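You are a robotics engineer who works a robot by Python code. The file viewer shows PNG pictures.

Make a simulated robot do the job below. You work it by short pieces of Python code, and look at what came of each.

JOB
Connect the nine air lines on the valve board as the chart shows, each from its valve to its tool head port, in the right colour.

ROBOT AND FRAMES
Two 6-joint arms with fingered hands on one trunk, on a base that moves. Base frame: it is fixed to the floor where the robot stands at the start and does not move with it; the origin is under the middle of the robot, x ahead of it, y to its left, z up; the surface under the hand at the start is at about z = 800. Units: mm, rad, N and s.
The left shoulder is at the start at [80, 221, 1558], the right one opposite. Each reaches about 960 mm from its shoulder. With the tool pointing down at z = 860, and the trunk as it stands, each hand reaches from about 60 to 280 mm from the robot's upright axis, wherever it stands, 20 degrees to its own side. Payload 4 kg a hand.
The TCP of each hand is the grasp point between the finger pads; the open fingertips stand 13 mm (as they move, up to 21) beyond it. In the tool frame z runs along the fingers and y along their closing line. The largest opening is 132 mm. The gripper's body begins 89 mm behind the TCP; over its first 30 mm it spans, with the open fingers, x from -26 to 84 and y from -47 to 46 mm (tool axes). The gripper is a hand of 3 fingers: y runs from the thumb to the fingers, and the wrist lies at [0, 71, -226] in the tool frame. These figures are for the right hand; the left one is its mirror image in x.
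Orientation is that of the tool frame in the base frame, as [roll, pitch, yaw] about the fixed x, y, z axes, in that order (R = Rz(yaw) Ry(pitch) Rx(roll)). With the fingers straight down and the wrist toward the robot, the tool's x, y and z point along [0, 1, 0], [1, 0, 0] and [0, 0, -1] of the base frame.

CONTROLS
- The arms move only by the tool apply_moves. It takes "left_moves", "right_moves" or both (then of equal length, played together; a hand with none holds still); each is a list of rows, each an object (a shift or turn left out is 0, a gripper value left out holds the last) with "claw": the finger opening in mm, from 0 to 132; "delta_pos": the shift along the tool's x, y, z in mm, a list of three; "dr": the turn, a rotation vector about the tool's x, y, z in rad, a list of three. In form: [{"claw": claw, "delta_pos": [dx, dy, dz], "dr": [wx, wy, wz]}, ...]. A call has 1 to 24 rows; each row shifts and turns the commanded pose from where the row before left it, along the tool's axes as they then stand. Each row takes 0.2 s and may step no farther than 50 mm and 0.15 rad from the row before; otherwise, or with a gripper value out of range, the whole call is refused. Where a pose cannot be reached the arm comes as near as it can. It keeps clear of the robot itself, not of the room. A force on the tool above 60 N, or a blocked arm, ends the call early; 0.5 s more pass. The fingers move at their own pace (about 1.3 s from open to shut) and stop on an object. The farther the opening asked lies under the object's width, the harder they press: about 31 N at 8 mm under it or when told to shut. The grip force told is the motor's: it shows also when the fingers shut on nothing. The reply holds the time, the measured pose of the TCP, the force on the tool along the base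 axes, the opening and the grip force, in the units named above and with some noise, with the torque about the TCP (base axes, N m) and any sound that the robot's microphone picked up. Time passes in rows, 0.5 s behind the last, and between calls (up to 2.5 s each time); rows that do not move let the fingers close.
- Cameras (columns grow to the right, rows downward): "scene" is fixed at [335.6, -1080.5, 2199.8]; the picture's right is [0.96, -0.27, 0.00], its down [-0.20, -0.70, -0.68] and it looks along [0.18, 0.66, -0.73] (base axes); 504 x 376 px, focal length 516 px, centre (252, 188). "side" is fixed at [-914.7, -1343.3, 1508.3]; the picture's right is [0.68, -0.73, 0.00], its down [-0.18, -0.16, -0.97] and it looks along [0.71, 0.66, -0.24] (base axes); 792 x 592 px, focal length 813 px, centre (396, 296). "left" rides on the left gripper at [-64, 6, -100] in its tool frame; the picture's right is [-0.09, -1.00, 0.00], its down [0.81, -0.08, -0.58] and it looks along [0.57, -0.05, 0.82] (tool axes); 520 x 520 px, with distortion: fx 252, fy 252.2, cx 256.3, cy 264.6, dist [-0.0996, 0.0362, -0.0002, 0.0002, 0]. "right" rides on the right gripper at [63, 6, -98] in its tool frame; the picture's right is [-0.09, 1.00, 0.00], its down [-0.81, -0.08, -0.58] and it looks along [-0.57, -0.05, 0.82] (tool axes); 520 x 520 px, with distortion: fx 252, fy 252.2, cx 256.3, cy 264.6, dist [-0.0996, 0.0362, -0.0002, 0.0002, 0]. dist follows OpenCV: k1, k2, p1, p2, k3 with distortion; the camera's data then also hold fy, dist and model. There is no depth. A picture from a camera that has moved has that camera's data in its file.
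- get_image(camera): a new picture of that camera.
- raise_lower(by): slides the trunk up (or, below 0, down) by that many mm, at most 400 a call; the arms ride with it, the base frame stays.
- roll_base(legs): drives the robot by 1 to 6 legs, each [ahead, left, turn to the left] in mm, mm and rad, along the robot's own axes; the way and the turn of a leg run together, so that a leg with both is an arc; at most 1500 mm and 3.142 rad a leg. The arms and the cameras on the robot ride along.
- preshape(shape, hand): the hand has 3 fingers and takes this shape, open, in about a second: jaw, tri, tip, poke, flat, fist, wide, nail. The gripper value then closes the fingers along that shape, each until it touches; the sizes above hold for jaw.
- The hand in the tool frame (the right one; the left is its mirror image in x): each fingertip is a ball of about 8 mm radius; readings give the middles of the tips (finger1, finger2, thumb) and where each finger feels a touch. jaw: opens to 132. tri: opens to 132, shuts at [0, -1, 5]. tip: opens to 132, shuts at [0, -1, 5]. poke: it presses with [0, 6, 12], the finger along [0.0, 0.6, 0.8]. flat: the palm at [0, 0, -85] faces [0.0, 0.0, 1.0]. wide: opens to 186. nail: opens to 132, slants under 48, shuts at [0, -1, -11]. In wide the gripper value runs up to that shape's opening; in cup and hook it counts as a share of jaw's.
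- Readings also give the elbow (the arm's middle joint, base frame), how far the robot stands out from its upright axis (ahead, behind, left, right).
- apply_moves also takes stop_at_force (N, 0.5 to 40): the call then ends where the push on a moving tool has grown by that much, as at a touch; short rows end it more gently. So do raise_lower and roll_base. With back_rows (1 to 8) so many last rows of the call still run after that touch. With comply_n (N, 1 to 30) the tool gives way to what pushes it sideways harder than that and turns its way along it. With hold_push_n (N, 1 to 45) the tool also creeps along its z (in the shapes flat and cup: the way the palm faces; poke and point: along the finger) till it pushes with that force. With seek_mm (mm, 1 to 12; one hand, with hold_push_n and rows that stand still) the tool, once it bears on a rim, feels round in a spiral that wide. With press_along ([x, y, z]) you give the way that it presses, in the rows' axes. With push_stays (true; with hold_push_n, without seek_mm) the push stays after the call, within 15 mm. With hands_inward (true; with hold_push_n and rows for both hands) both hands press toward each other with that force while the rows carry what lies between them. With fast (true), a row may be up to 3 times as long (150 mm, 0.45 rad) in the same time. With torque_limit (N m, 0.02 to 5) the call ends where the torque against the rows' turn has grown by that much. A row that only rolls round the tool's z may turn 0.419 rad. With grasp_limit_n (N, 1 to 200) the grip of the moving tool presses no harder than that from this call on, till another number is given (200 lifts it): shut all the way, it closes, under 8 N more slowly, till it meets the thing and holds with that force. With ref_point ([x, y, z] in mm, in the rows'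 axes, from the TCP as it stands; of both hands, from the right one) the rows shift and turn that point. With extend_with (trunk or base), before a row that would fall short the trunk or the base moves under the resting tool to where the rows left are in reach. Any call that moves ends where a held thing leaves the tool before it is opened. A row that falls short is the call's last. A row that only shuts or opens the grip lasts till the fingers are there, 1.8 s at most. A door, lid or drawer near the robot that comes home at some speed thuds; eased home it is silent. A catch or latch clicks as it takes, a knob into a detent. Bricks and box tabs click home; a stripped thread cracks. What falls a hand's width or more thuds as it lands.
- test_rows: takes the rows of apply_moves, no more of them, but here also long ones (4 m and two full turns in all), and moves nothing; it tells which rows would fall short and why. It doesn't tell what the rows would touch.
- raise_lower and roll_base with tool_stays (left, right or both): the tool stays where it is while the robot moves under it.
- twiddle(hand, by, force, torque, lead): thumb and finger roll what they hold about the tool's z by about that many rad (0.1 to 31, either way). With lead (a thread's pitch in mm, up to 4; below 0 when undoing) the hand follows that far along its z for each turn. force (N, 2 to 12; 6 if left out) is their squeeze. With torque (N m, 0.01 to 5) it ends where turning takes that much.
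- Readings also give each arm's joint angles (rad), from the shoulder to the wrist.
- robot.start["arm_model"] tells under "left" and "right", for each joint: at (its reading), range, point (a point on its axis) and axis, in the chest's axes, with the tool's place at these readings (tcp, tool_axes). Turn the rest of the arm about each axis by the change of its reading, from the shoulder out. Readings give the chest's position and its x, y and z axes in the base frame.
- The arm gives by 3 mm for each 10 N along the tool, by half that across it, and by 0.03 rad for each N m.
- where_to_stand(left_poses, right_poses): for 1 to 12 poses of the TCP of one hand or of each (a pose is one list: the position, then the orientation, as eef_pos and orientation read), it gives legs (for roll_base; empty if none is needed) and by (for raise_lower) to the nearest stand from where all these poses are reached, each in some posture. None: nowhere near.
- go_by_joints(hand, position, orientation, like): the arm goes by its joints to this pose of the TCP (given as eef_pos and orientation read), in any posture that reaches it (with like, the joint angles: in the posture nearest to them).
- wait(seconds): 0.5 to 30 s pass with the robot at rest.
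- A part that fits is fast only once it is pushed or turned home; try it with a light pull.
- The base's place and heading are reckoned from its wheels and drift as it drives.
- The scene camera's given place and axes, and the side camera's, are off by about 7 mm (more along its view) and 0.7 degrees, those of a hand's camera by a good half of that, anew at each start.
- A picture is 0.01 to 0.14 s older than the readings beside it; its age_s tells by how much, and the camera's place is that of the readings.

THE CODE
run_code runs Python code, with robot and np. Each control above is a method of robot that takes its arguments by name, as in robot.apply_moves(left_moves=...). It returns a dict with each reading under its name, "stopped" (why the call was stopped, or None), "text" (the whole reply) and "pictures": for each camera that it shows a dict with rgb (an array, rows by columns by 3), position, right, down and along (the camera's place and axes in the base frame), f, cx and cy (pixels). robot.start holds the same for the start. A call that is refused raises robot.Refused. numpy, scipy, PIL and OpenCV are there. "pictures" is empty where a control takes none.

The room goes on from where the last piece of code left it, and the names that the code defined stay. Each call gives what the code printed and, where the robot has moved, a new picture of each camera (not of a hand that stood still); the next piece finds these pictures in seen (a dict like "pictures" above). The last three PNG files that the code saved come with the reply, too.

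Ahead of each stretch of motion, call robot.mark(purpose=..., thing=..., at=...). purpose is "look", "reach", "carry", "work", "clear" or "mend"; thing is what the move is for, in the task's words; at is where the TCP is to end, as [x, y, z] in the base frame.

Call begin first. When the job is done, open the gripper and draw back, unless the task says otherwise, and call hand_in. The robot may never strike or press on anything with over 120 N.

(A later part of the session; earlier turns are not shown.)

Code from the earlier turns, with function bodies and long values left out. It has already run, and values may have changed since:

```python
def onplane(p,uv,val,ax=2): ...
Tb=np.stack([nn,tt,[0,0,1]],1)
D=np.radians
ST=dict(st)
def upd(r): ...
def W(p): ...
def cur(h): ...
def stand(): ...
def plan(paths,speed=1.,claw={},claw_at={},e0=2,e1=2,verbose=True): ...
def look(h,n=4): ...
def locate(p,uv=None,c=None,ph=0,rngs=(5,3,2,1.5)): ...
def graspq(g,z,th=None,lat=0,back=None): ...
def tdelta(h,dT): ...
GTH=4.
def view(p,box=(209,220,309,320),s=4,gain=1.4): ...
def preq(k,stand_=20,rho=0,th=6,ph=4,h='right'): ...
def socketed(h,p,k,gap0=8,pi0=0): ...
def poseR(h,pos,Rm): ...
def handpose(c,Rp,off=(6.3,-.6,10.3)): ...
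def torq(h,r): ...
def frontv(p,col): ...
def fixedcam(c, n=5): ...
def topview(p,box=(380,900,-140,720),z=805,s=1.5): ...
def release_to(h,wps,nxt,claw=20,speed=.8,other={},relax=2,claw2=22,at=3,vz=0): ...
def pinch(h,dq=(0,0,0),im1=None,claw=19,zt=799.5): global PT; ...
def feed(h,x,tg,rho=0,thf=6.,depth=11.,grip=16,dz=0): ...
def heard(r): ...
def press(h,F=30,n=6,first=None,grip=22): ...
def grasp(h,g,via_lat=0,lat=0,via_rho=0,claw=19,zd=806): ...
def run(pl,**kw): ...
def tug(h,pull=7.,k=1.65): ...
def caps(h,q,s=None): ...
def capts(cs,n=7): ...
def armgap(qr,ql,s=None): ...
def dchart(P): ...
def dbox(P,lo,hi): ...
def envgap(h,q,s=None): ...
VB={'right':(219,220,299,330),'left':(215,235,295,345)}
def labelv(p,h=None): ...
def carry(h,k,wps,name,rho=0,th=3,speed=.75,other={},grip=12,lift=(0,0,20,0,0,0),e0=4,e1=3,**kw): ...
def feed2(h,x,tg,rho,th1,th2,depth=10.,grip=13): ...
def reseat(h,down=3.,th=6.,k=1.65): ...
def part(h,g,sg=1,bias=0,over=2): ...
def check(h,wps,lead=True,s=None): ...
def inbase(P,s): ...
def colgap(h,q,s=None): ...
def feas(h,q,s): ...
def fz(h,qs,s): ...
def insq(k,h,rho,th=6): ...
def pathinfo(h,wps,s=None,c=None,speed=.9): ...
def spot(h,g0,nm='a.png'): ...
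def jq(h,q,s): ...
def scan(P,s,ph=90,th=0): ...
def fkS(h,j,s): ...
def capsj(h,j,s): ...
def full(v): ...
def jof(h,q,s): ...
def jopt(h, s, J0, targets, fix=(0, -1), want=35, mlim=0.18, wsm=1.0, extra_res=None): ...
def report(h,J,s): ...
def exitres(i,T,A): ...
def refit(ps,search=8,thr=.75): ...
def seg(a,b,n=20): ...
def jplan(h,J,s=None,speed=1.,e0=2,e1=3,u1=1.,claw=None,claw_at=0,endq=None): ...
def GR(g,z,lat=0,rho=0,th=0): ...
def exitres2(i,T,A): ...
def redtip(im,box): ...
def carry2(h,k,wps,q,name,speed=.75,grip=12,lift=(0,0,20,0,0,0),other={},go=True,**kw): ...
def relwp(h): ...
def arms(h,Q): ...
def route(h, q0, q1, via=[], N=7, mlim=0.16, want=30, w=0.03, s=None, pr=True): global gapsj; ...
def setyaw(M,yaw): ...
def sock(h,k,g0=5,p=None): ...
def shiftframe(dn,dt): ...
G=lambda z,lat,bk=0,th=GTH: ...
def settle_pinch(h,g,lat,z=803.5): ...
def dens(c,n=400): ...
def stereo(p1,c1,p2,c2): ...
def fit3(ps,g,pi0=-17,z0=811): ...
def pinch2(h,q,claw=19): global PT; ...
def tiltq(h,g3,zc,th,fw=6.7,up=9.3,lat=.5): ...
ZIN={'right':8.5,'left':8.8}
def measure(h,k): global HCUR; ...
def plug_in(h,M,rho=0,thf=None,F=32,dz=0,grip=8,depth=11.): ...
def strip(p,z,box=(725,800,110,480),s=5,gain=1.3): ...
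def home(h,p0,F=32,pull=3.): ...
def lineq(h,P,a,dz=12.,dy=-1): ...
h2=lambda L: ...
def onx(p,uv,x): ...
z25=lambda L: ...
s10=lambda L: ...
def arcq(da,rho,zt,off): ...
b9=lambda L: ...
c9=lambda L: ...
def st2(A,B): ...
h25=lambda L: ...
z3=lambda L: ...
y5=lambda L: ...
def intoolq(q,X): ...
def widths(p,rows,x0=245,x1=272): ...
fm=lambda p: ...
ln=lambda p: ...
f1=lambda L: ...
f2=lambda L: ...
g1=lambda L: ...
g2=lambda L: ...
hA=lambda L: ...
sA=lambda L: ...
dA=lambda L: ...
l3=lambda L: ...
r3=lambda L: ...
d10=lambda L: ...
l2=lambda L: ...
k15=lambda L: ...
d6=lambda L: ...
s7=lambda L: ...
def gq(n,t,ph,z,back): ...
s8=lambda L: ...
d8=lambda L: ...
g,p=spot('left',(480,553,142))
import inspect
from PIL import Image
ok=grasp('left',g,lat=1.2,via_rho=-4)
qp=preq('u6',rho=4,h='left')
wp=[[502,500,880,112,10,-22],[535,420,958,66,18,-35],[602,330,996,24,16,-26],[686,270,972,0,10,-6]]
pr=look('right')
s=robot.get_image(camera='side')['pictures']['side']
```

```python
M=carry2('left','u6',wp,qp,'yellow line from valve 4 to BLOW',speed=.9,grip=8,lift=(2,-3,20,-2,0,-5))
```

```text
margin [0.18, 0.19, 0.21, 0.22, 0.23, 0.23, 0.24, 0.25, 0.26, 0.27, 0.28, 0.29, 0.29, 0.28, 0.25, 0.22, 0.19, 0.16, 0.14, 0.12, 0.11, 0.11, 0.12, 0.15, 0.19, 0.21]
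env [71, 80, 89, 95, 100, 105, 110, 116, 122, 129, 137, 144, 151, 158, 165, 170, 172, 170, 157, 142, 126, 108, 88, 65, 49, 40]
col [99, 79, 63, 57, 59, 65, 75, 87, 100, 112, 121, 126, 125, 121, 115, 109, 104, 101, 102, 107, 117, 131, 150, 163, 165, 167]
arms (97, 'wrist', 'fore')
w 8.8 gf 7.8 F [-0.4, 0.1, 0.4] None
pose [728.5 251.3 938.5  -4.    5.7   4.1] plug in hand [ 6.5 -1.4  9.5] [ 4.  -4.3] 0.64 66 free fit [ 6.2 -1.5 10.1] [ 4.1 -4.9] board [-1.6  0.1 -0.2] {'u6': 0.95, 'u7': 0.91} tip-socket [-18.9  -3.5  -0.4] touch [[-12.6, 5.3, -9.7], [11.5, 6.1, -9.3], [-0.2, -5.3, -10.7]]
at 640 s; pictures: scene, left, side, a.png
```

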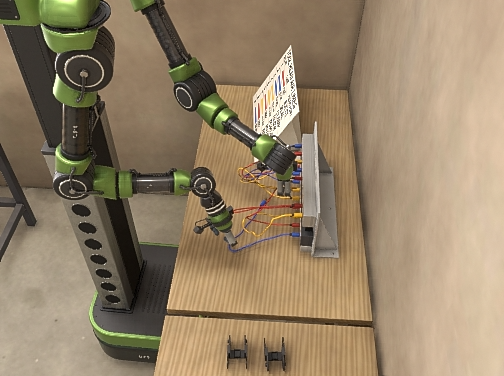

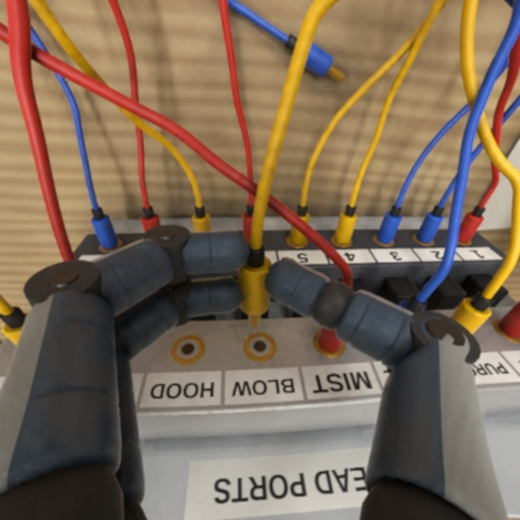

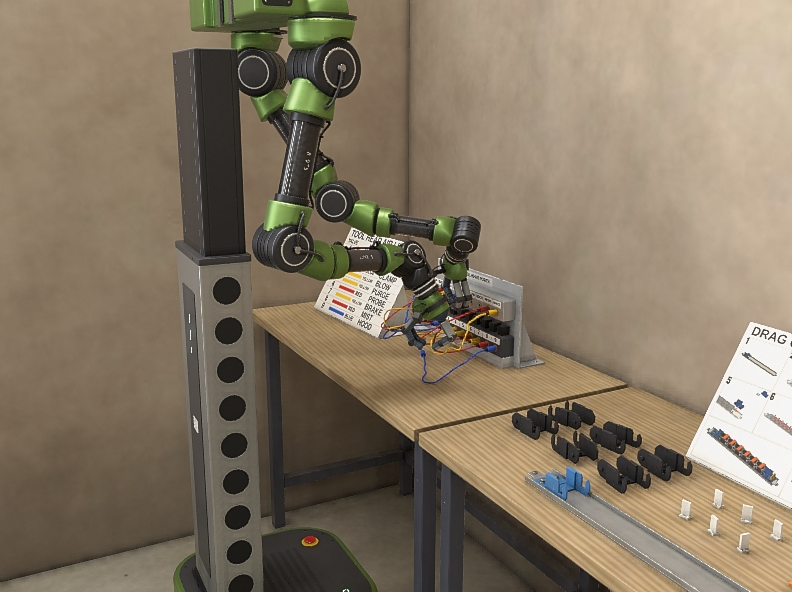

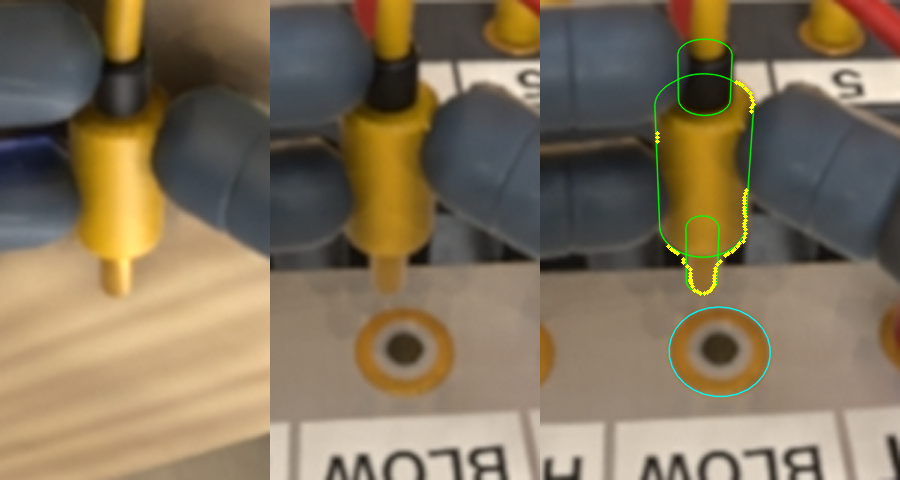

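```python
r=plug_in('left',M,rho=4)
```

```text
fed [755.3 254.7 940.   -3.7   3.8   4.4] aim [758.  254.7 940.   -4.    4.    4.3] F [-3.3  0.   0.3] [ 0.02 -0.03 -0.02] w 8.8 gf 8.0 [[-11.8, 4.9, -9.7], [10.0, 5.7, -9.9], [-0.4, -6.8, -10.5]] None
depth 9.1 []
pressed [764.  255.4 940.4  -3.8   3.7   4.4] F [-27.5   1.    3.8] [-0.05 -0.22 -0.04] w 8.4 gf 21.6 [[-8.3, 4.4, -7.1], [10.8, 6.7, -10.0], [0.5, -5.1, -12.2]] None ['heard: snap'] label 342.5
tug 18.5 [761.2 254.7 941.2  -3.9   4.3   4.4] moved -2.8 F [2.2 0.4 3. ] w 9.0 gf 5.3 None [] label 319.2
at 645 s; pictures: scene, left, side, a.png
```

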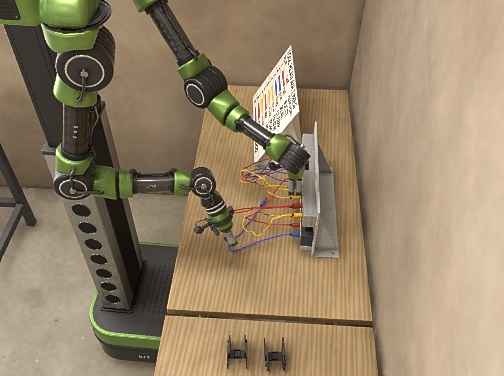

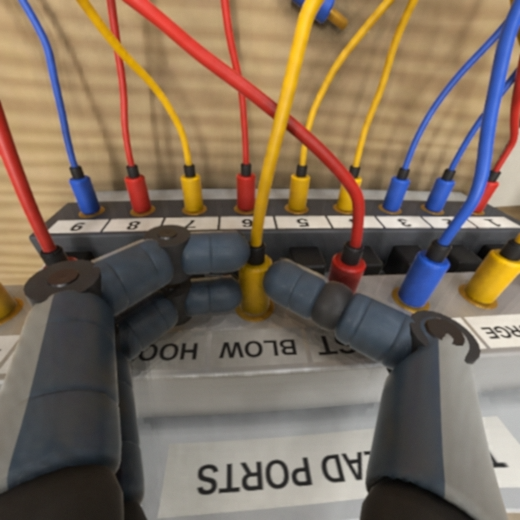

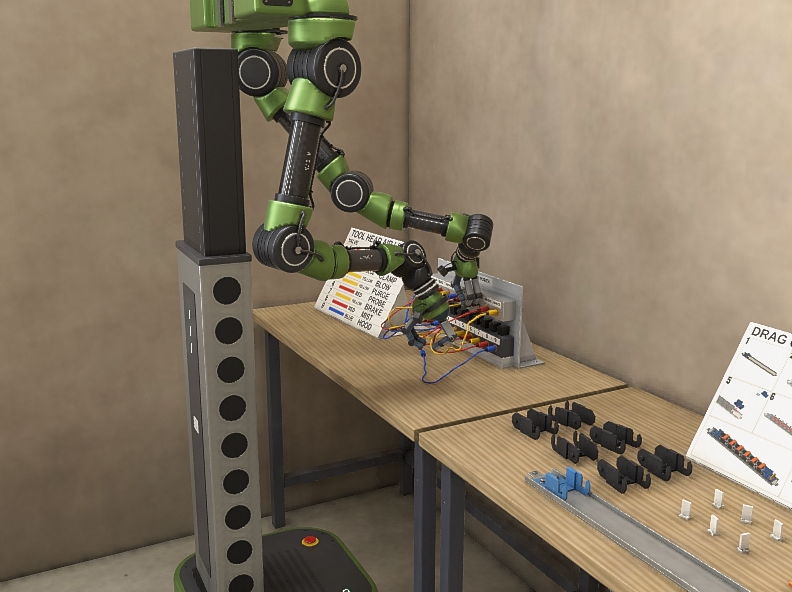

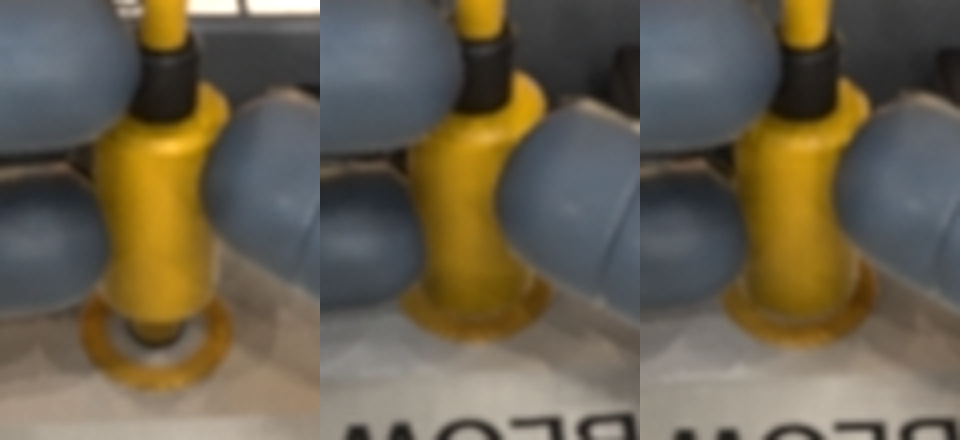

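```python
ps=[look('left') for _ in range(6)]
av=np.mean([q['rgb'].astype(float) for q in ps],0)
Image.fromarray(np.clip(av[230:340,200:460]*1.6,0,255).astype(np.uint8)).resize((1560,660),Image.BICUBIC).save('a.png')
Image.fromarray(np.clip(av[150:240,50:510]*1.4,0,255).astype(np.uint8)).resize((1840,360),Image.BICUBIC).save('b.png')
print(ST['left_wrist_force'])
```

```text
[2.2, -0.3, 3.0]
at 645 s; pictures: a.png, b.png
```

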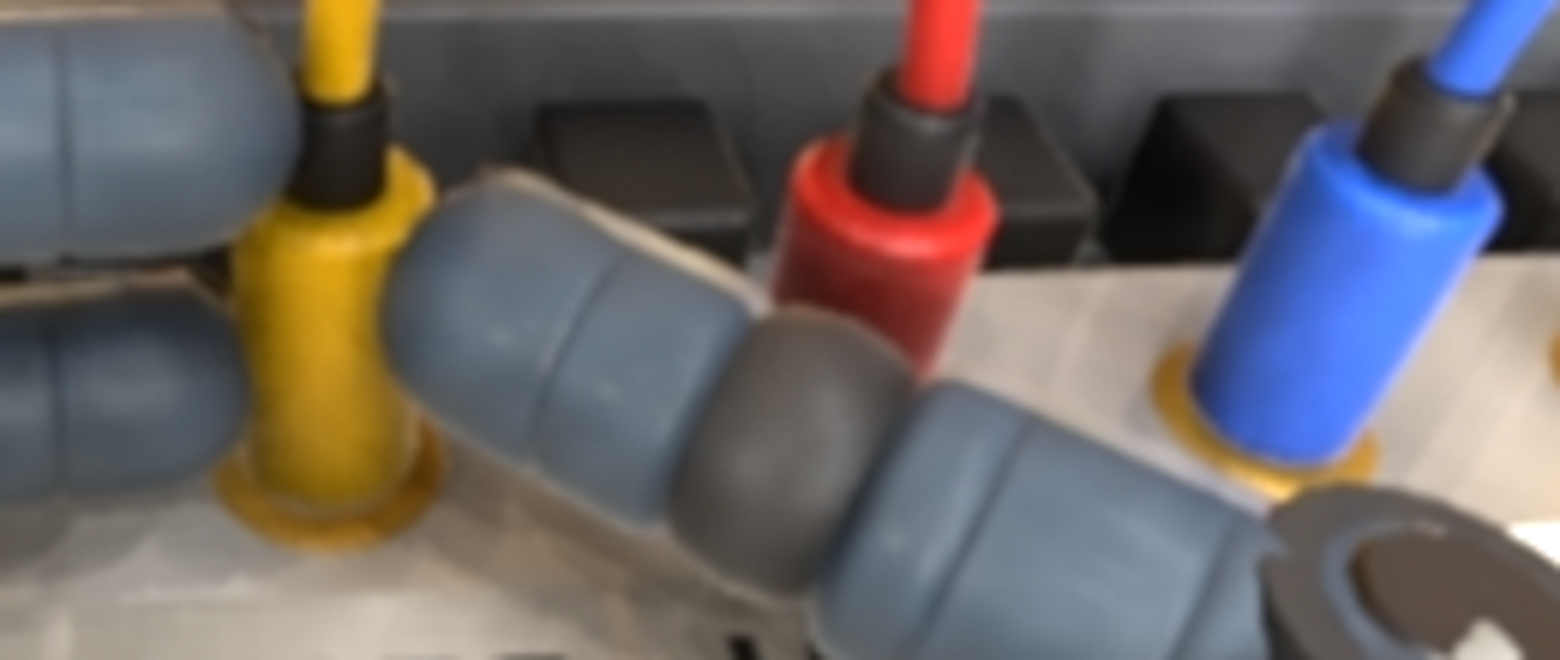

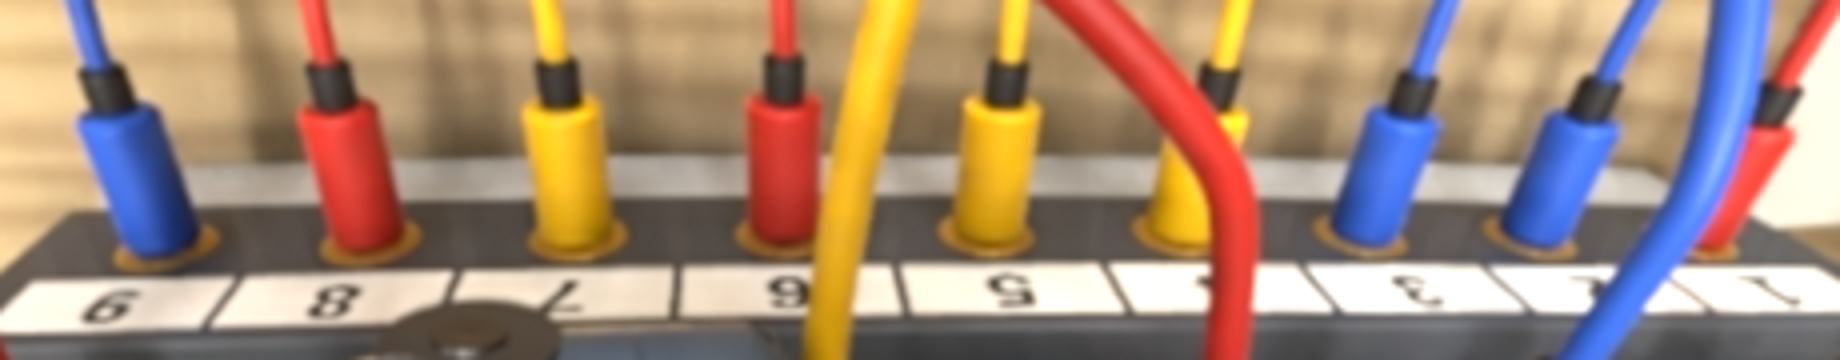

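```python
s=stand(); print(s)
for h in ['left','right']:
    print(h)
    for (n_,t_) in [(607,70),(560,80),(520,100),(648,290)]:
        print((n_,t_),[(ph,tuple(np.round(feas(h,graspq(np.array([n_,t_,807,ph]),800,th=GTH),s),2).tolist())) for ph in (50,65,80,95,112,130)])
print(feas('left',preq('u7',rho=-9.5,h='left'),s),feas('right',preq('u7',rho=9.5),s))
```

```text
(np.float64(184.05801610381354), np.float64(271.6468045460575), np.float64(-0.044003208010790995), np.float64(1559.7))
left
(607, 70) [(50, (-1, -999, -999)), (65, (-1, -999, -999)), (80, (-1, -999, -999)), (95, (-1, -999, -999)), (112, (-1, -999, -999)), (130, (-1, -999, -999))]
(560, 80) [(50, (-1, -999, -999)), (65, (-1, -999, -999)), (80, (-1, -999, -999)), (95, (-1, -999, -999)), (112, (-1, -999, -999)), (130, (-1, -999, -999))]
(520, 100) [(50, (-1, -999, -999)), (65, (-1, -999, -999)), (80, (-1, -999, -999)), (95, (-1, -999, -999)), (112, (-1, -999, -999)), (130, (0.11, 140.0, 159.0))]
(648, 290) [(50, (-1, -999, -999)), (65, (-1, -999, -999)), (80, (-1, -999, -999)), (95, (-1, -999, -999)), (112, (-1, -999, -999)), (130, (0.17, 23.0, 176.0))]
right
(607, 70) [(50, (0.99, 144.0, 101.0)), (65, (0.77, 130.0, 97.0)), (80, (0.23, 118.0, 96.0)), (95, (0.12, 109.0, 99.0)), (112, (0.67, 106.0, 109.0)), (130, (0.94, 112.0, 125.0))]
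(560, 80) [(50, (0.88, 183.0, 90.0)), (65, (0.86, 170.0, 84.0)), (80, (0.33, 159.0, 78.0)), (95, (0.06, 153.0, 75.0)), (112, (0.65, 152.0, 78.0)), (130, (0.94, 159.0, 88.0))]
(520, 100) [(50, (0.8, 217.0, 101.0)), (65, (0.78, 205.0, 95.0)), (80, (0.57, 196.0, 85.0)), (95, (-0.14, 191.0, 75.0)), (112, (0.56, 192.0, 67.0)), (130, (0.84, 199.0, 68.0))]
(648, 290) [(50, (0.55, 85.0, 148.0)), (65, (0.62, 74.0, 140.0)), (80, (0.67, 67.0, 137.0)), (95, (0.7, 63.0, 137.0)), (112, (0.09, 64.0, 142.0)), (130, (0.35, 70.0, 153.0))]
(np.float64(0.29), 40, 166) (np.float64(0.34), 40, 167)
at 645 s; pictures: none, as the robot has not moved
```

```python
s0=stand()
def philim(n_,t_,s):
    last=None
    for ph in range(60,150,2):
        m=feas('right',graspq(np.array([n_,t_,807,ph]),800,th=GTH),s)
        if m[0]<.08: return last
        last=(ph,float(m[0]),m[2])
    return last
for dt,dn,dh in [(0,0,0),(-120,0,0),(-160,0,0),(-200,0,0),(-120,0,10),(-160,0,10),(-200,0,10),(-160,10,-10),(-200,10,-10)]:
    s=(s0[0]+dn,s0[1]+dt,s0[2]+D(dh),s0[3])
    print((dt,dn,dh),philim(607,70,s),philim(590,40,s),'u7',feas('right',preq('u7',rho=9.5),s),feas('right',preq('u7',rho=9.5)+[36,0,0,0,-2,0],s),'pinch',feas('right',[556,120,805,65,4,0],s),'end',feas('right',[690,-85,815,80,4,0],s))
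for q in ([520,560,1000,20,15,-30],[520,540,1000,0,15,-30],[540,540,1000,0,10,-25],[520,560,980,0,15,-30],[560,520,1000,0,15,-30],[500,580,980,0,15,-20]):
    print(q,feas('left',q,s0))
print(ST['stands out'] if 'stands out' in ST else [k for k in ST.keys()])
```

```text
(0, 0, 0) (82, 0.15, 96) (78, 0.1, 85) u7 (np.float64(0.34), 40, 167) (np.float64(0.38), 3, 172) pinch (np.float64(0.88), 163, 97) end (np.float64(0.23), 179, 170)
(-120, 0, 0) (102, 0.08, 109) (98, 0.1, 99) u7 (np.float64(0.33), 40, 166) (np.float64(0.37), 3, 172) pinch (np.float64(0.98), 163, 108) end (np.float64(0.06), 179, 156)
(-160, 0, 0) (106, 0.14, 113) (104, 0.1, 105) u7 (np.float64(0.36), 40, 166) (np.float64(0.07), 3, 174) pinch (np.float64(0.9), 163, 106) end (np.float64(0.26), 179, 151)
(-200, 0, 0) (112, 0.1, 118) (110, 0.08, 109) u7 (np.float64(0.22), 40, 167) (-1, -999, -999) pinch (np.float64(0.8), 163, 105) end (np.float64(0.44), 179, 148)
(-120, 0, 10) (100, 0.16, 92) (96, 0.16, 81) u7 (np.float64(0.26), 40, 168) (np.float64(0.31), 3, 173) pinch (np.float64(0.95), 163, 109) end (np.float64(-0.04), 179, 133)
(-160, 0, 10) (108, 0.08, 100) (104, 0.1, 90) u7 (np.float64(0.27), 40, 168) (np.float64(0.34), 3, 174) pinch (np.float64(0.92), 163, 108) end (np.float64(0.18), 179, 128)
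(-200, 0, 10) (112, 0.14, 107) (110, 0.11, 98) u7 (np.float64(0.29), 40, 169) (np.float64(0.29), 3, 175) pinch (np.float64(0.87), 163, 107) end (np.float64(0.39), 179, 126)
(-160, 10, -10) (106, 0.12, 118) (104, 0.08, 111) u7 (np.float64(0.17), 40, 162) (-1, -999, -999) pinch (np.float64(0.81), 163, 101) end (np.float64(0.3), 179, 163)
(-200, 10, -10) (110, 0.15, 120) (108, 0.13, 113) u7 (-1, -999, -999) (-1, -999, -999) pinch (np.float64(0.7), 163, 98) end (np.float64(0.47), 179, 159)
[520, 560, 1000, 20, 15, -30] (np.float64(0.35), 160, -9)
[520, 540, 1000, 0, 15, -30] (np.float64(0.37), 161, 3)
[540, 540, 1000, 0, 10, -25] (np.float64(0.4), 144, 33)
[520, 560, 980, 0, 15, -30] (np.float64(0.44), 150, 12)
[560, 520, 1000, 0, 15, -30] (np.float64(0.42), 128, 33)
[500, 580, 980, 0, 15, -20] (np.float64(0.38), 167, -15)
[616.0, 290.0, 319.0, 308.0]
at 645 s; pictures: none, as the robot has not moved
```

```python
PL0=M[2]; PL1=look('left')
c=cur('left')
w=[relwp('left'),np.array([712,272,1000,-3,9,-8.]),np.array([655,320,1015,-2,11,-18.])]
Q=pathinfo('left',w,speed=.8)
robot.mark(purpose='clear',thing='yellow plug in BLOW',at=W(w[-1][:3]).tolist())
r=upd(robot.apply_moves(left_moves=[{'delta_pos':tdelta('left',[4.5,0,0])},{}]))
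pa=look('left'); print(cur('left').round(1),Tb.T@np.array(r['left_wrist_force']))
r=upd(robot.apply_moves(left_moves=[{'claw':20}]))
pb=look('left')
w[0]=relwp('left')
r=run(plan({'left':w},speed=.8,e0=2,e1=2,claw={'left':22},claw_at={'left':3}))
PL2=look('left')
Image.fromarray(np.hstack([view(q_,VB['left'],4,1.5) for q_ in (PL1,pa,pb)])).save('a.png')
Image.fromarray(np.clip(PL2['rgb']*1.15,0,255).astype(np.uint8)).resize((1300,1300),Image.LANCZOS).save('b.png')
```

```text
margin [0.23, 0.16, 0.13, 0.13, 0.13, 0.14, 0.15]
env [8, 19, 40, 64, 94, 112, 120]
col [171, 169, 166, 163, 146, 132, 126]
[761.6 254.7 941.2  -3.9   4.2   4.4] [-0.957  0.94   2.9  ]
left rows 7 margins [0.23, 0.16, 0.13, 0.12, 0.12, 0.14, 0.14]
at 650 s; pictures: scene, left, side, a.png, b.png
```

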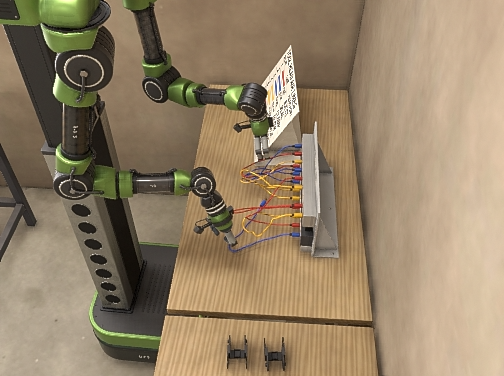

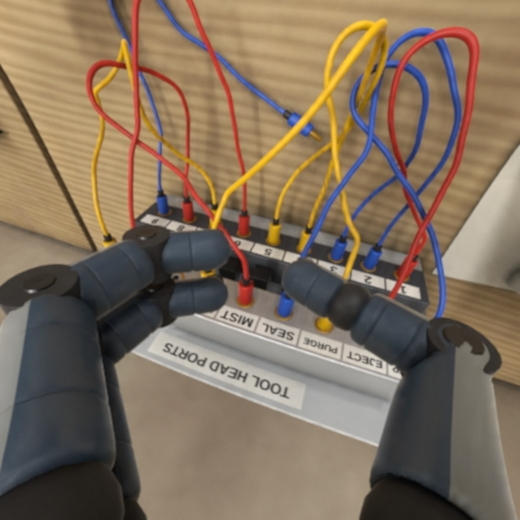

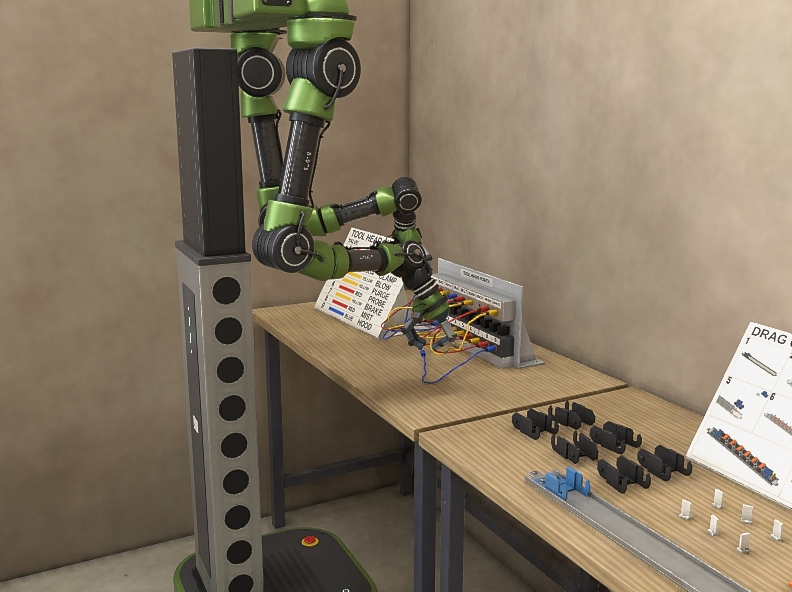

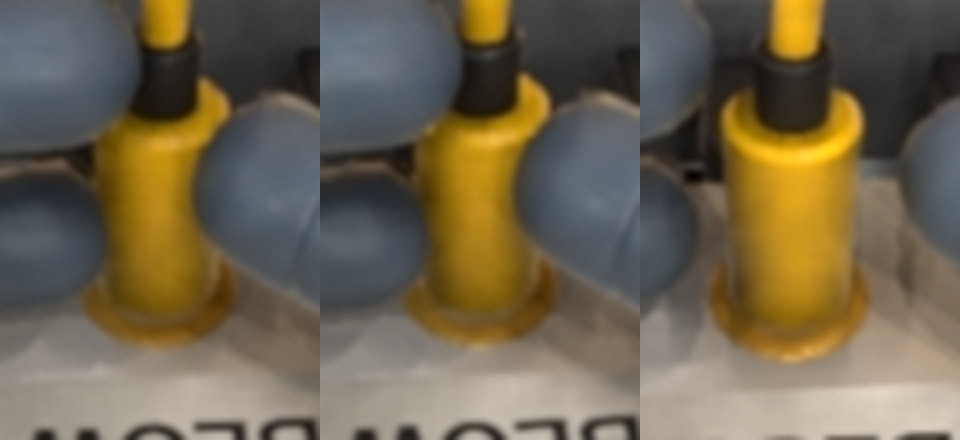

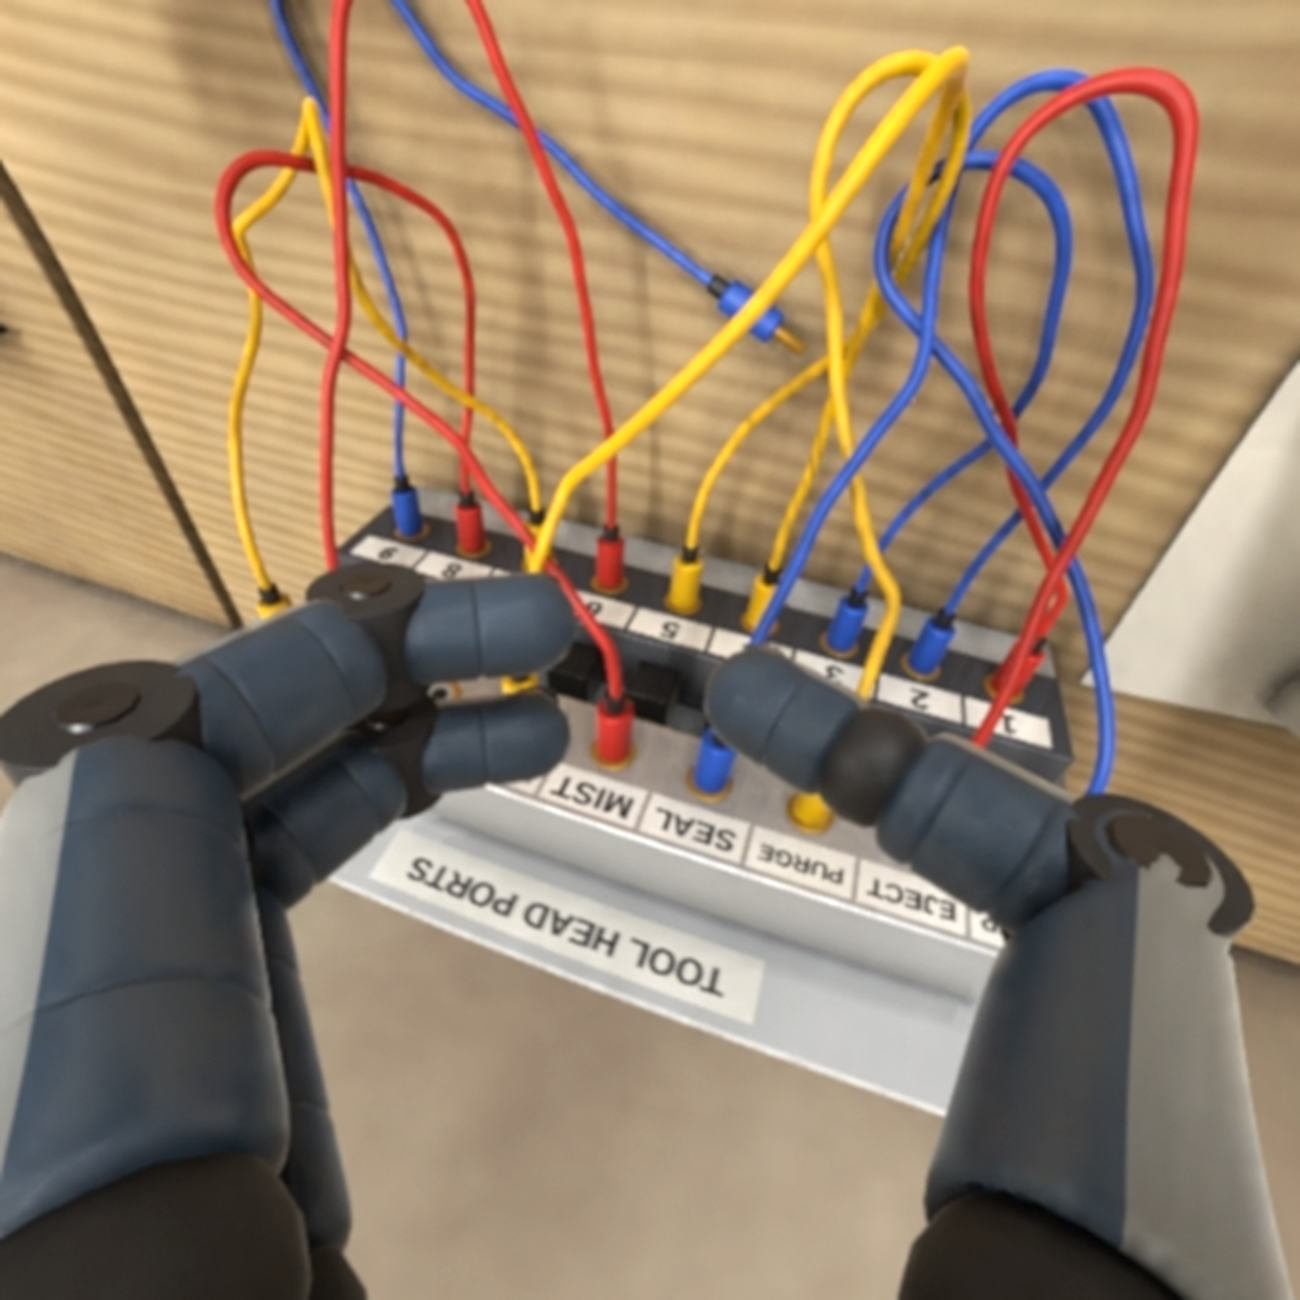

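```python
PS=fixedcam('scene'); PD=fixedcam('side'); PR=look('right')
def grid(p,box,s,step=10,gain=1.1):
    im=np.array(Image.fromarray(np.clip(p['rgb'][box[1]:box[3],box[0]:box[2]]*gain,0,255).astype(np.uint8)).resize(((box[2]-box[0])*s,(box[3]-box[1])*s),Image.LANCZOS)).copy()
    return im
Image.fromarray(grid(PS,(220,140,320,260),11)).save('a.png')
Image.fromarray(grid(PD,(370,280,520,400),9)).save('b.png')
Image.fromarray(grid(PL0,(0,0,520,360),3)).save('c.png')
```

```text
at 650 s; pictures: a.png, b.png, c.png
```

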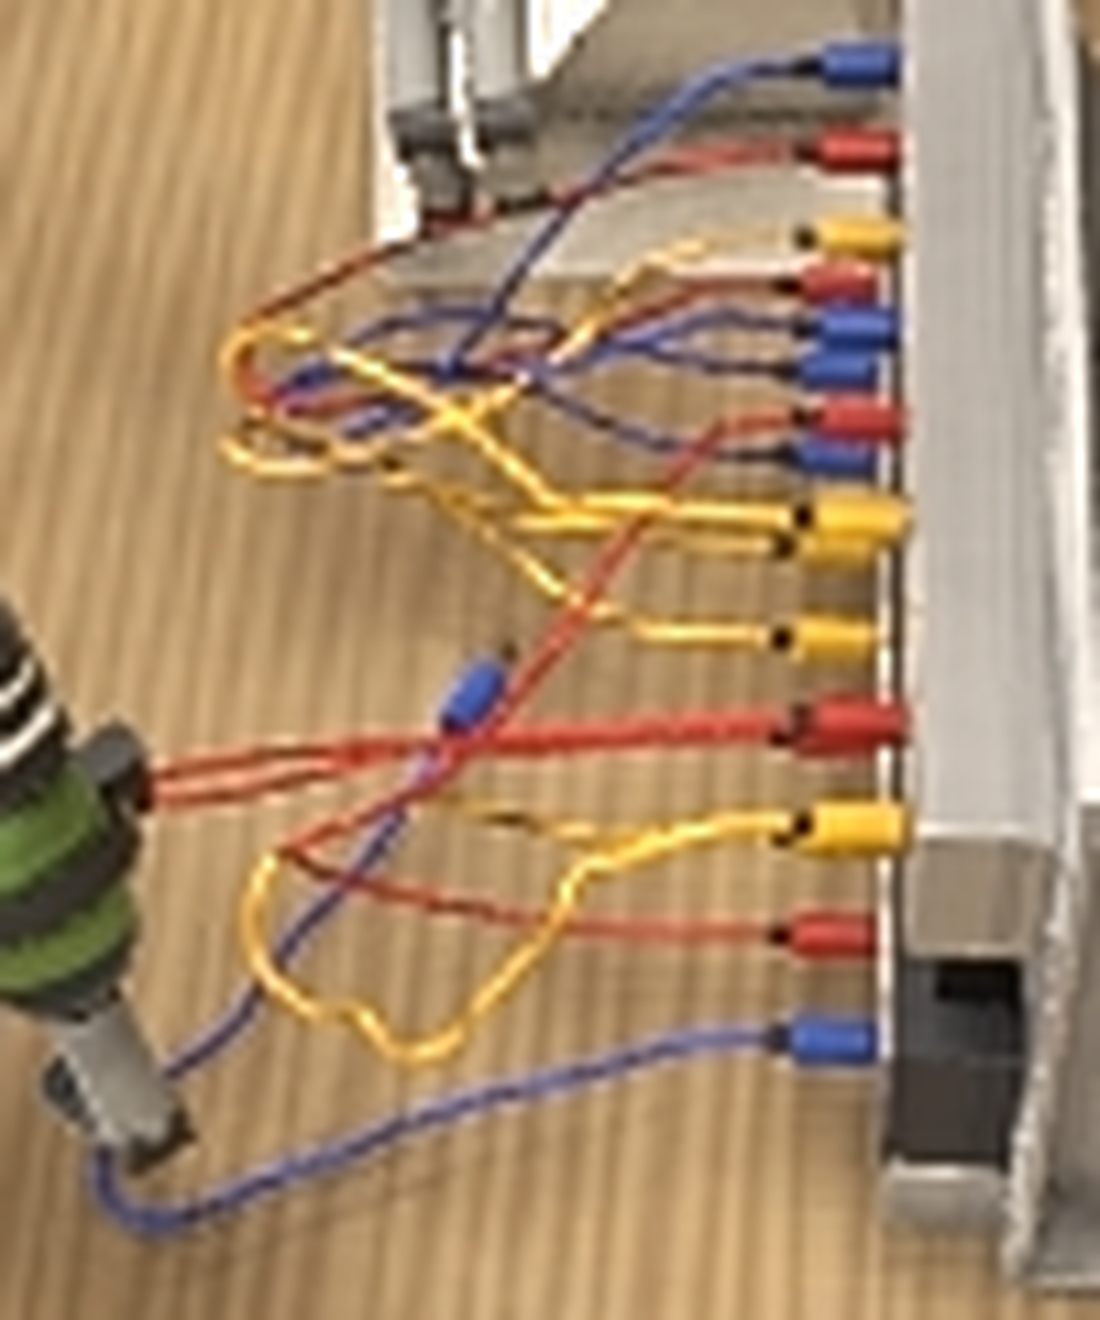

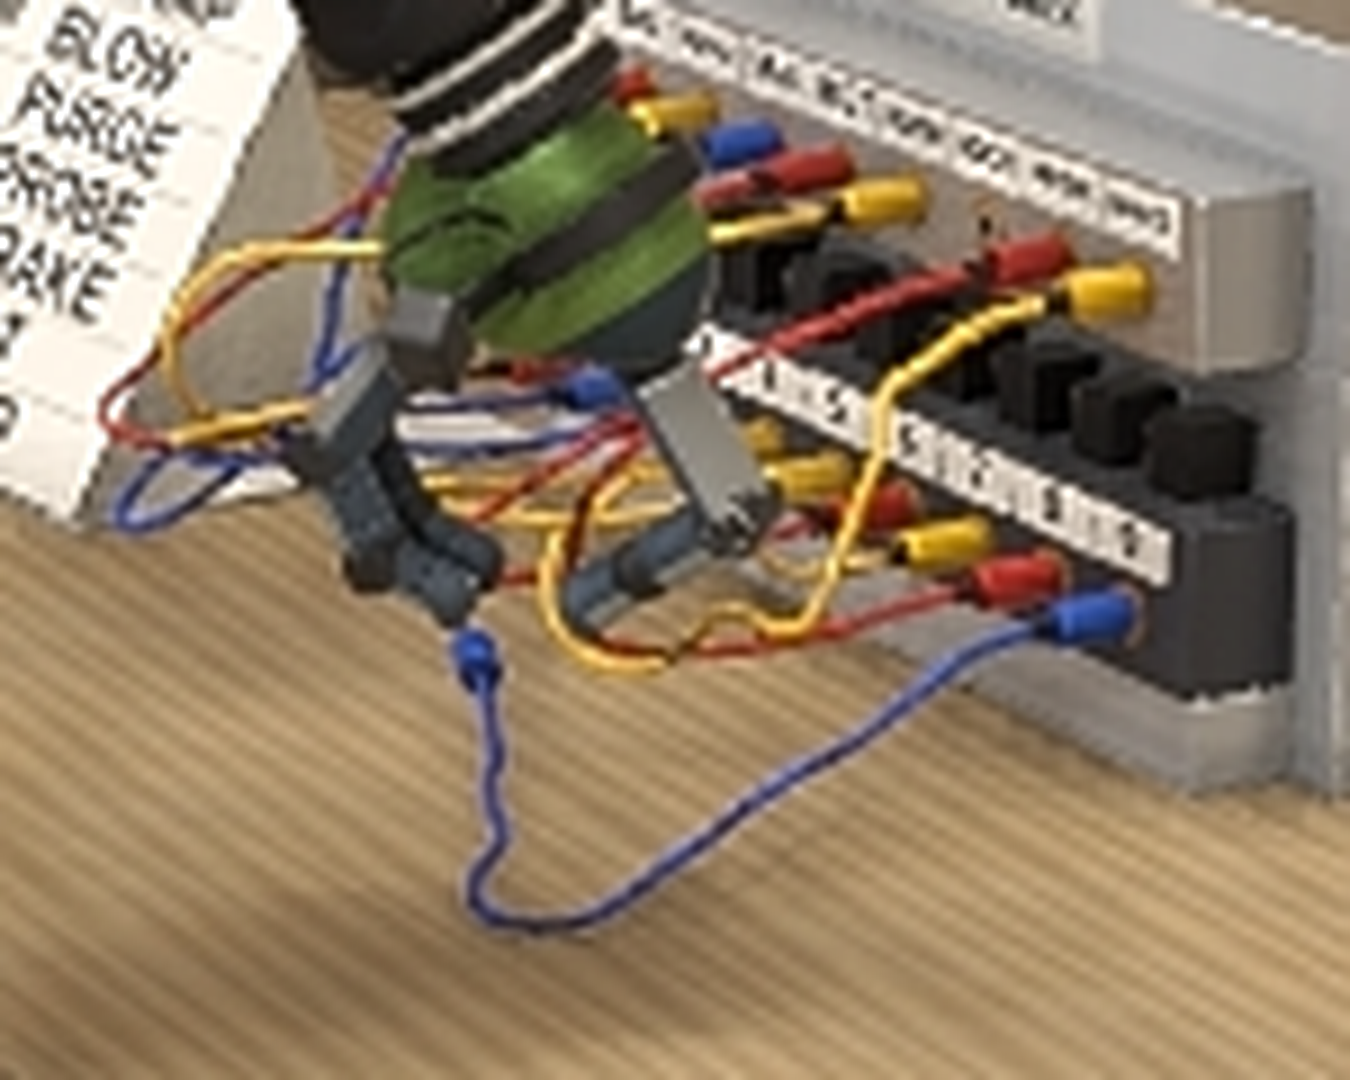

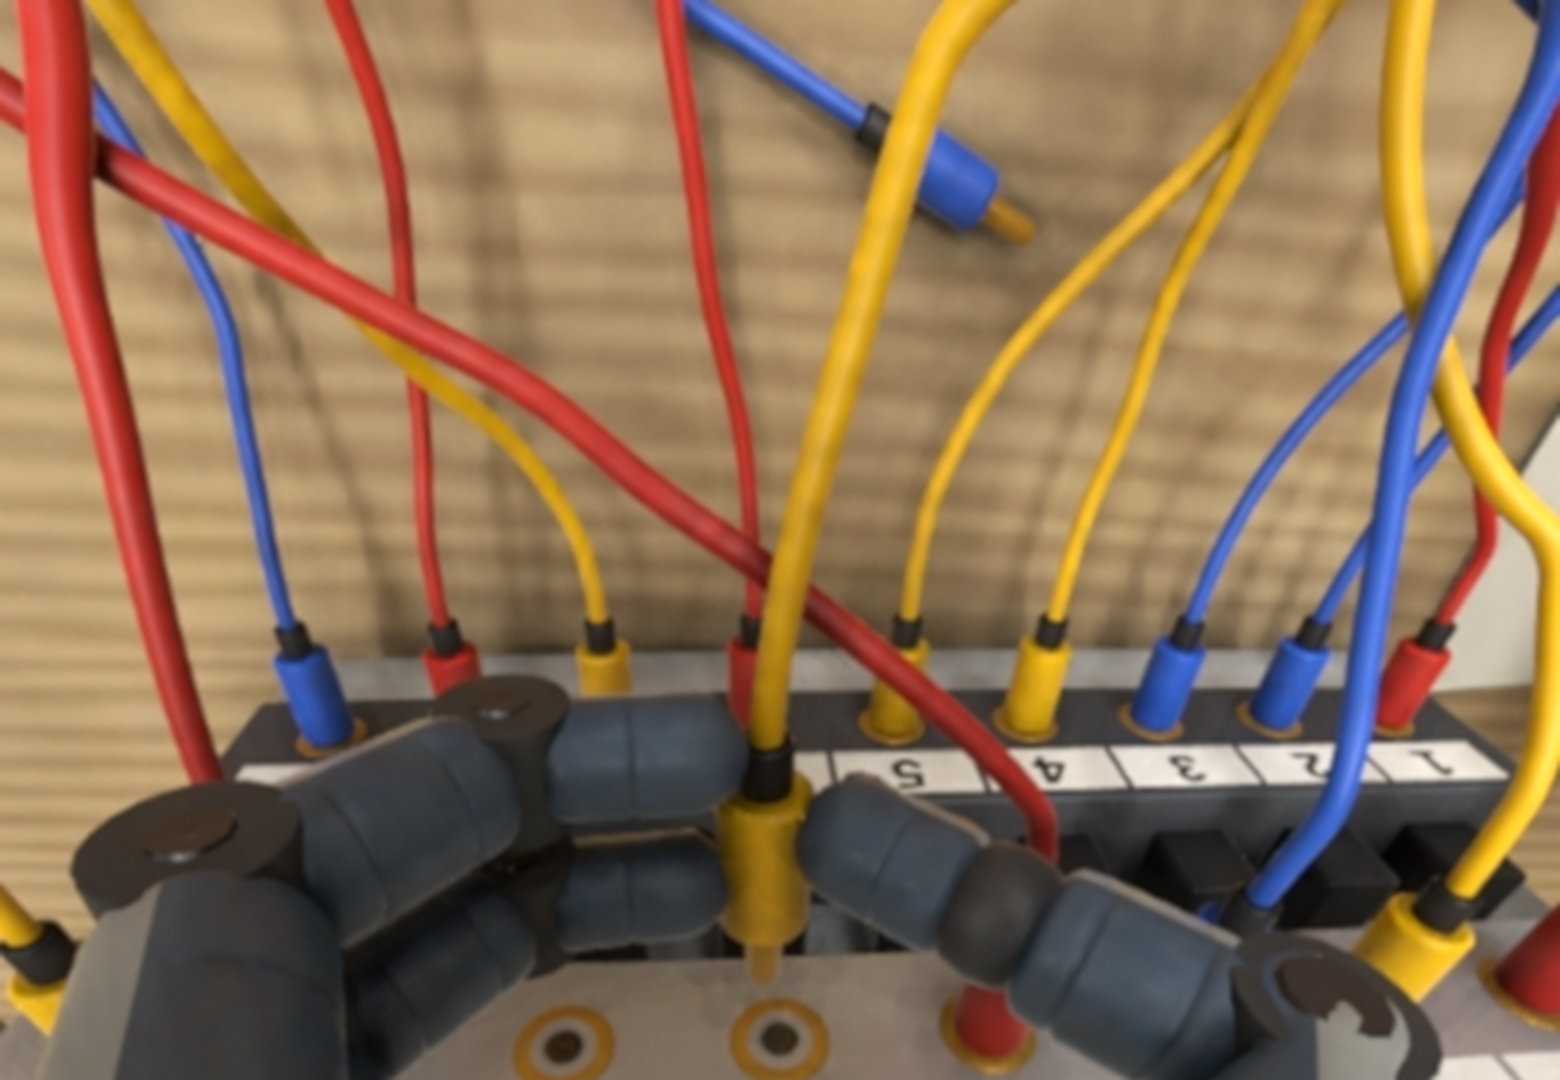

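```python
L=lambda c:(np.array(c,float)+.5)/2.5-.5
S=lambda c:(np.array(c,float)+.5)/11-.5+[220,140]
Z0=lambda c:(np.array(c,float)+.5)/3-.5
y3=stereo(PL2,L([(540,570),(570,480),(650,415),(750,318),(830,210),(900,110),(955,55)]),PS,S([(790,517),(680,505),(560,500),(470,420),(380,368),(290,335),(240,340)]))
r2=stereo(PL2,L([(615,690),(605,640),(560,570),(470,445),(400,395),(340,352),(260,290),(222,210)]),PS,S([(795,418),(725,428),(650,515),(570,620),(490,720),(400,800),(290,850)]))
r1=stereo(PL2,L([(611,525),(608,430),(585,330),(572,235),(540,150),(510,85),(475,0)]),PS,S([(775,738),(600,735),(450,742),(340,750),(150,780)]))
r1b=stereo(PL2,L([(332,560),(325,450),(340,340),(340,200),(342,0)]),PS,S([(790,718),(600,735),(450,750),(340,770),(150,800)]))
y1=stereo(PL2,L([(690,548),(705,470),(760,405),(840,358),(890,270),(920,160)]),PS,S([(775,637),(650,630),(580,600),(500,545),(420,485),(330,462),(260,468),(228,445)]))
for nm,v in [('y3',y3),('r2',r2),('r1',r1),('r1b',r1b),('y1',y1)]: print(nm,v.tolist())
gB,x,er,ne=locate(PL2,c=(648,290,65),ph=65,rngs=(8,6,4,3,2,1.5)); print(gB,er,ne)
gB0,x0,er,ne=locate(PL0,c=(648,290,65),ph=65,rngs=(8,6,4,3,2,1.5)); print(gB0,er,ne)
```

```text
y3 [[706.9, 261.9, 942.2, 0.1], [673.7, 271.5, 936.8, 0.1], [645.5, 297.4, 943.3, 0.1], [619.7, 318.5, 938.4, 0.2], [596.9, 331.3, 936.1, 0.1], [580.3, 340.1, 926.7, 0.3], [573.3, 347.7, 916.7, 3.4]]
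r2 [[743.6, 293.6, 952.6, 0.0], [724.7, 288.0, 948.5, 0.1], [708.3, 267.4, 938.1, 0.3], [679.2, 226.0, 919.2, 0.2], [665.7, 200.4, 918.9, 0.2], [653.5, 179.8, 919.8, 0.0], [635.9, 155.9, 922.8, 0.0], [615.3, 144.9, 917.2, 0.4]]
r1 [[747.2, 253.4, 849.7, 0.0], [699.0, 250.9, 849.4, 0.0], [657.2, 241.9, 853.3, 0.4], [625.0, 236.9, 852.9, 0.0], [600.1, 227.7, 857.4, 0.2], [583.5, 220.0, 861.2, 0.2], [565.2, 211.7, 863.6, 0.4]]
r1b [[725.0, 172.9, 945.5, 0.3], [683.3, 175.2, 934.4, 0.4], [649.9, 180.6, 919.3, 0.5], [611.7, 180.8, 904.5, 0.3], [568.1, 183.0, 887.0, 0.2]]
y1 [[748.4, 293.9, 851.4, 0.1], [708.2, 295.9, 849.7, 0.2], [675.6, 314.3, 850.1, 0.2], [654.7, 339.6, 843.5, 0.2], [620.3, 348.3, 861.2, 0.1], [591.9, 348.1, 859.2, 0.4]]
[644.849 284.5   807.     54.225] 0.4312662953307469 30
[653.102 297.469 807.001  63.017] 0.33816297749733026 49
at 650 s; pictures: none, as the robot has not moved
```

```python
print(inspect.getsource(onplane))
print([np.round(onplane(PL2,uv,807),1) for uv in L([(800,349),(712,280),(775,330),(727,291)])])
gB,x,er,ne=locate(PL2,c=(653,297.5,63),ph=63,rngs=(4,3,2,1.5)); print(gB,er,ne)
tail=[onplane(PL2,uv,802) for uv in L([(700,272),(620,210),(545,140),(490,102),(450,75),(400,0)])]; print(np.round(tail,0).tolist())
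ST_={'y3':np.vstack([[745,253,950],y3[:,:3],[[575,355,890],[590,355,865]]]),'r2':np.vstack([r2[:,:3],[[600,150,895],[605,165,865],[640,175,845],[745,172,850]]]),
     'r1':np.vstack([r1[:,:3],[[555,200,872]],r1b[::-1,:3]]),'y1':np.vstack([y1[:,:3],[[572,335,865],[585,320,880]]])}
def dens3(P,st=4):
    P=np.array(P,float); s=np.r_[0,np.cumsum(np.linalg.norm(np.diff(P,axis=0),axis=1))]; u=np.arange(0,s[-1],st); return np.stack([np.interp(u,s,P[:,i]) for i in range(3)],1)
def linegap(h,q,lines=None,s=None):
    lines=lines or ST_; cs=caps(h,np.array(q,float),s); out={}
    if cs is None: return None
    for k,P in lines.items():
        P=dens3(P); out[k]=min((int(round(np.linalg.norm(P[:,None]-X[None],axis=2).min()-r-2)),nm) for nm,X,r in capts(cs,10))
    return out
gq=graspq(gB0,798.5,th=GTH,lat=.5); print(gq)
for dz in (0,8,25,50): print(dz,linegap('right',gq+[0,0,dz,0,0,0]))
import matplotlib; matplotlib.use('Agg'); import matplotlib.pyplot as plt
def drawscene(qs,nm='a.png',lines=None,h='right',s=None):
    lines=lines or ST_
    fig,ax=plt.subplots(1,2,figsize=(16,8))
    for k,P in lines.items():
        c={'y':'orange','r':'r','b':'b'}[k[0]]; P=np.array(P); ax[0].plot(-P[:,1],P[:,0],c,lw=3); ax[1].plot(P[:,0],P[:,2],c,lw=3)
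        for p_ in P: ax[0].text(-p_[1],p_[0],str(int(p_[2])),fontsize=7)
    for q in qs:
        for n_,X,r in capts(caps(h,np.array(q,float),s),4)[5:]:
            for p_ in X:
                ax[0].add_patch(plt.Circle((-p_[1],p_[0]),r,fill=False,color=plt.cm.viridis((p_[2]-800)/200),lw=.7)); ax[1].add_patch(plt.Circle((p_[0],p_[2]),r,fill=False,color='k',lw=.4))
    ax[0].set_xlim(-420,-40); ax[0].set_ylim(420,800); ax[1].set_xlim(420,800); ax[1].set_ylim(780,1160)
    for a in ax: a.set_aspect('equal'); a.grid()
    plt.tight_layout(); plt.savefig(nm,dpi=90); plt.close()
bl=np.array([[653,297.5,807]]+[list(t_[:2])+[802] for t_ in tail]+[[557,127,802],[552,105,802],[574,81,807],[610,104,807],[659,127,818],[748,132,850]])
drawscene([gq],lines={**ST_,'b':bl})
```

```text
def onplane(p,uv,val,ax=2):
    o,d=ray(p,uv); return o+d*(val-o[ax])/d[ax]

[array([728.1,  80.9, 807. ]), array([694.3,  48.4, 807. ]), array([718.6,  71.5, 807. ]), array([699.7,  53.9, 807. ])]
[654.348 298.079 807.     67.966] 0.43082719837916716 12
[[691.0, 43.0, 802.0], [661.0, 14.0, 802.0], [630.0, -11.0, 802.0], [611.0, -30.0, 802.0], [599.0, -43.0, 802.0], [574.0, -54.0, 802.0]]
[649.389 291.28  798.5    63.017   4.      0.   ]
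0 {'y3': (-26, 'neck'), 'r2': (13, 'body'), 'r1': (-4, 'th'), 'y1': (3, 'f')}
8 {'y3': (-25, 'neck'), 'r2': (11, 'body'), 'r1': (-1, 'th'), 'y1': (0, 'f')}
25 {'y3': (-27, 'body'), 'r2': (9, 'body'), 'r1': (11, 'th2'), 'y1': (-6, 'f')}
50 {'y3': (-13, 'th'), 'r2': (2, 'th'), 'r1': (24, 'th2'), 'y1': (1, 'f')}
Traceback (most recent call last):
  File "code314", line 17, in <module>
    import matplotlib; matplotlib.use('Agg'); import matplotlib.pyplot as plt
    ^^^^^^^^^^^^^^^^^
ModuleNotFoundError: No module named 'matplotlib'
at 650 s; pictures: none, as the robot has not moved
```

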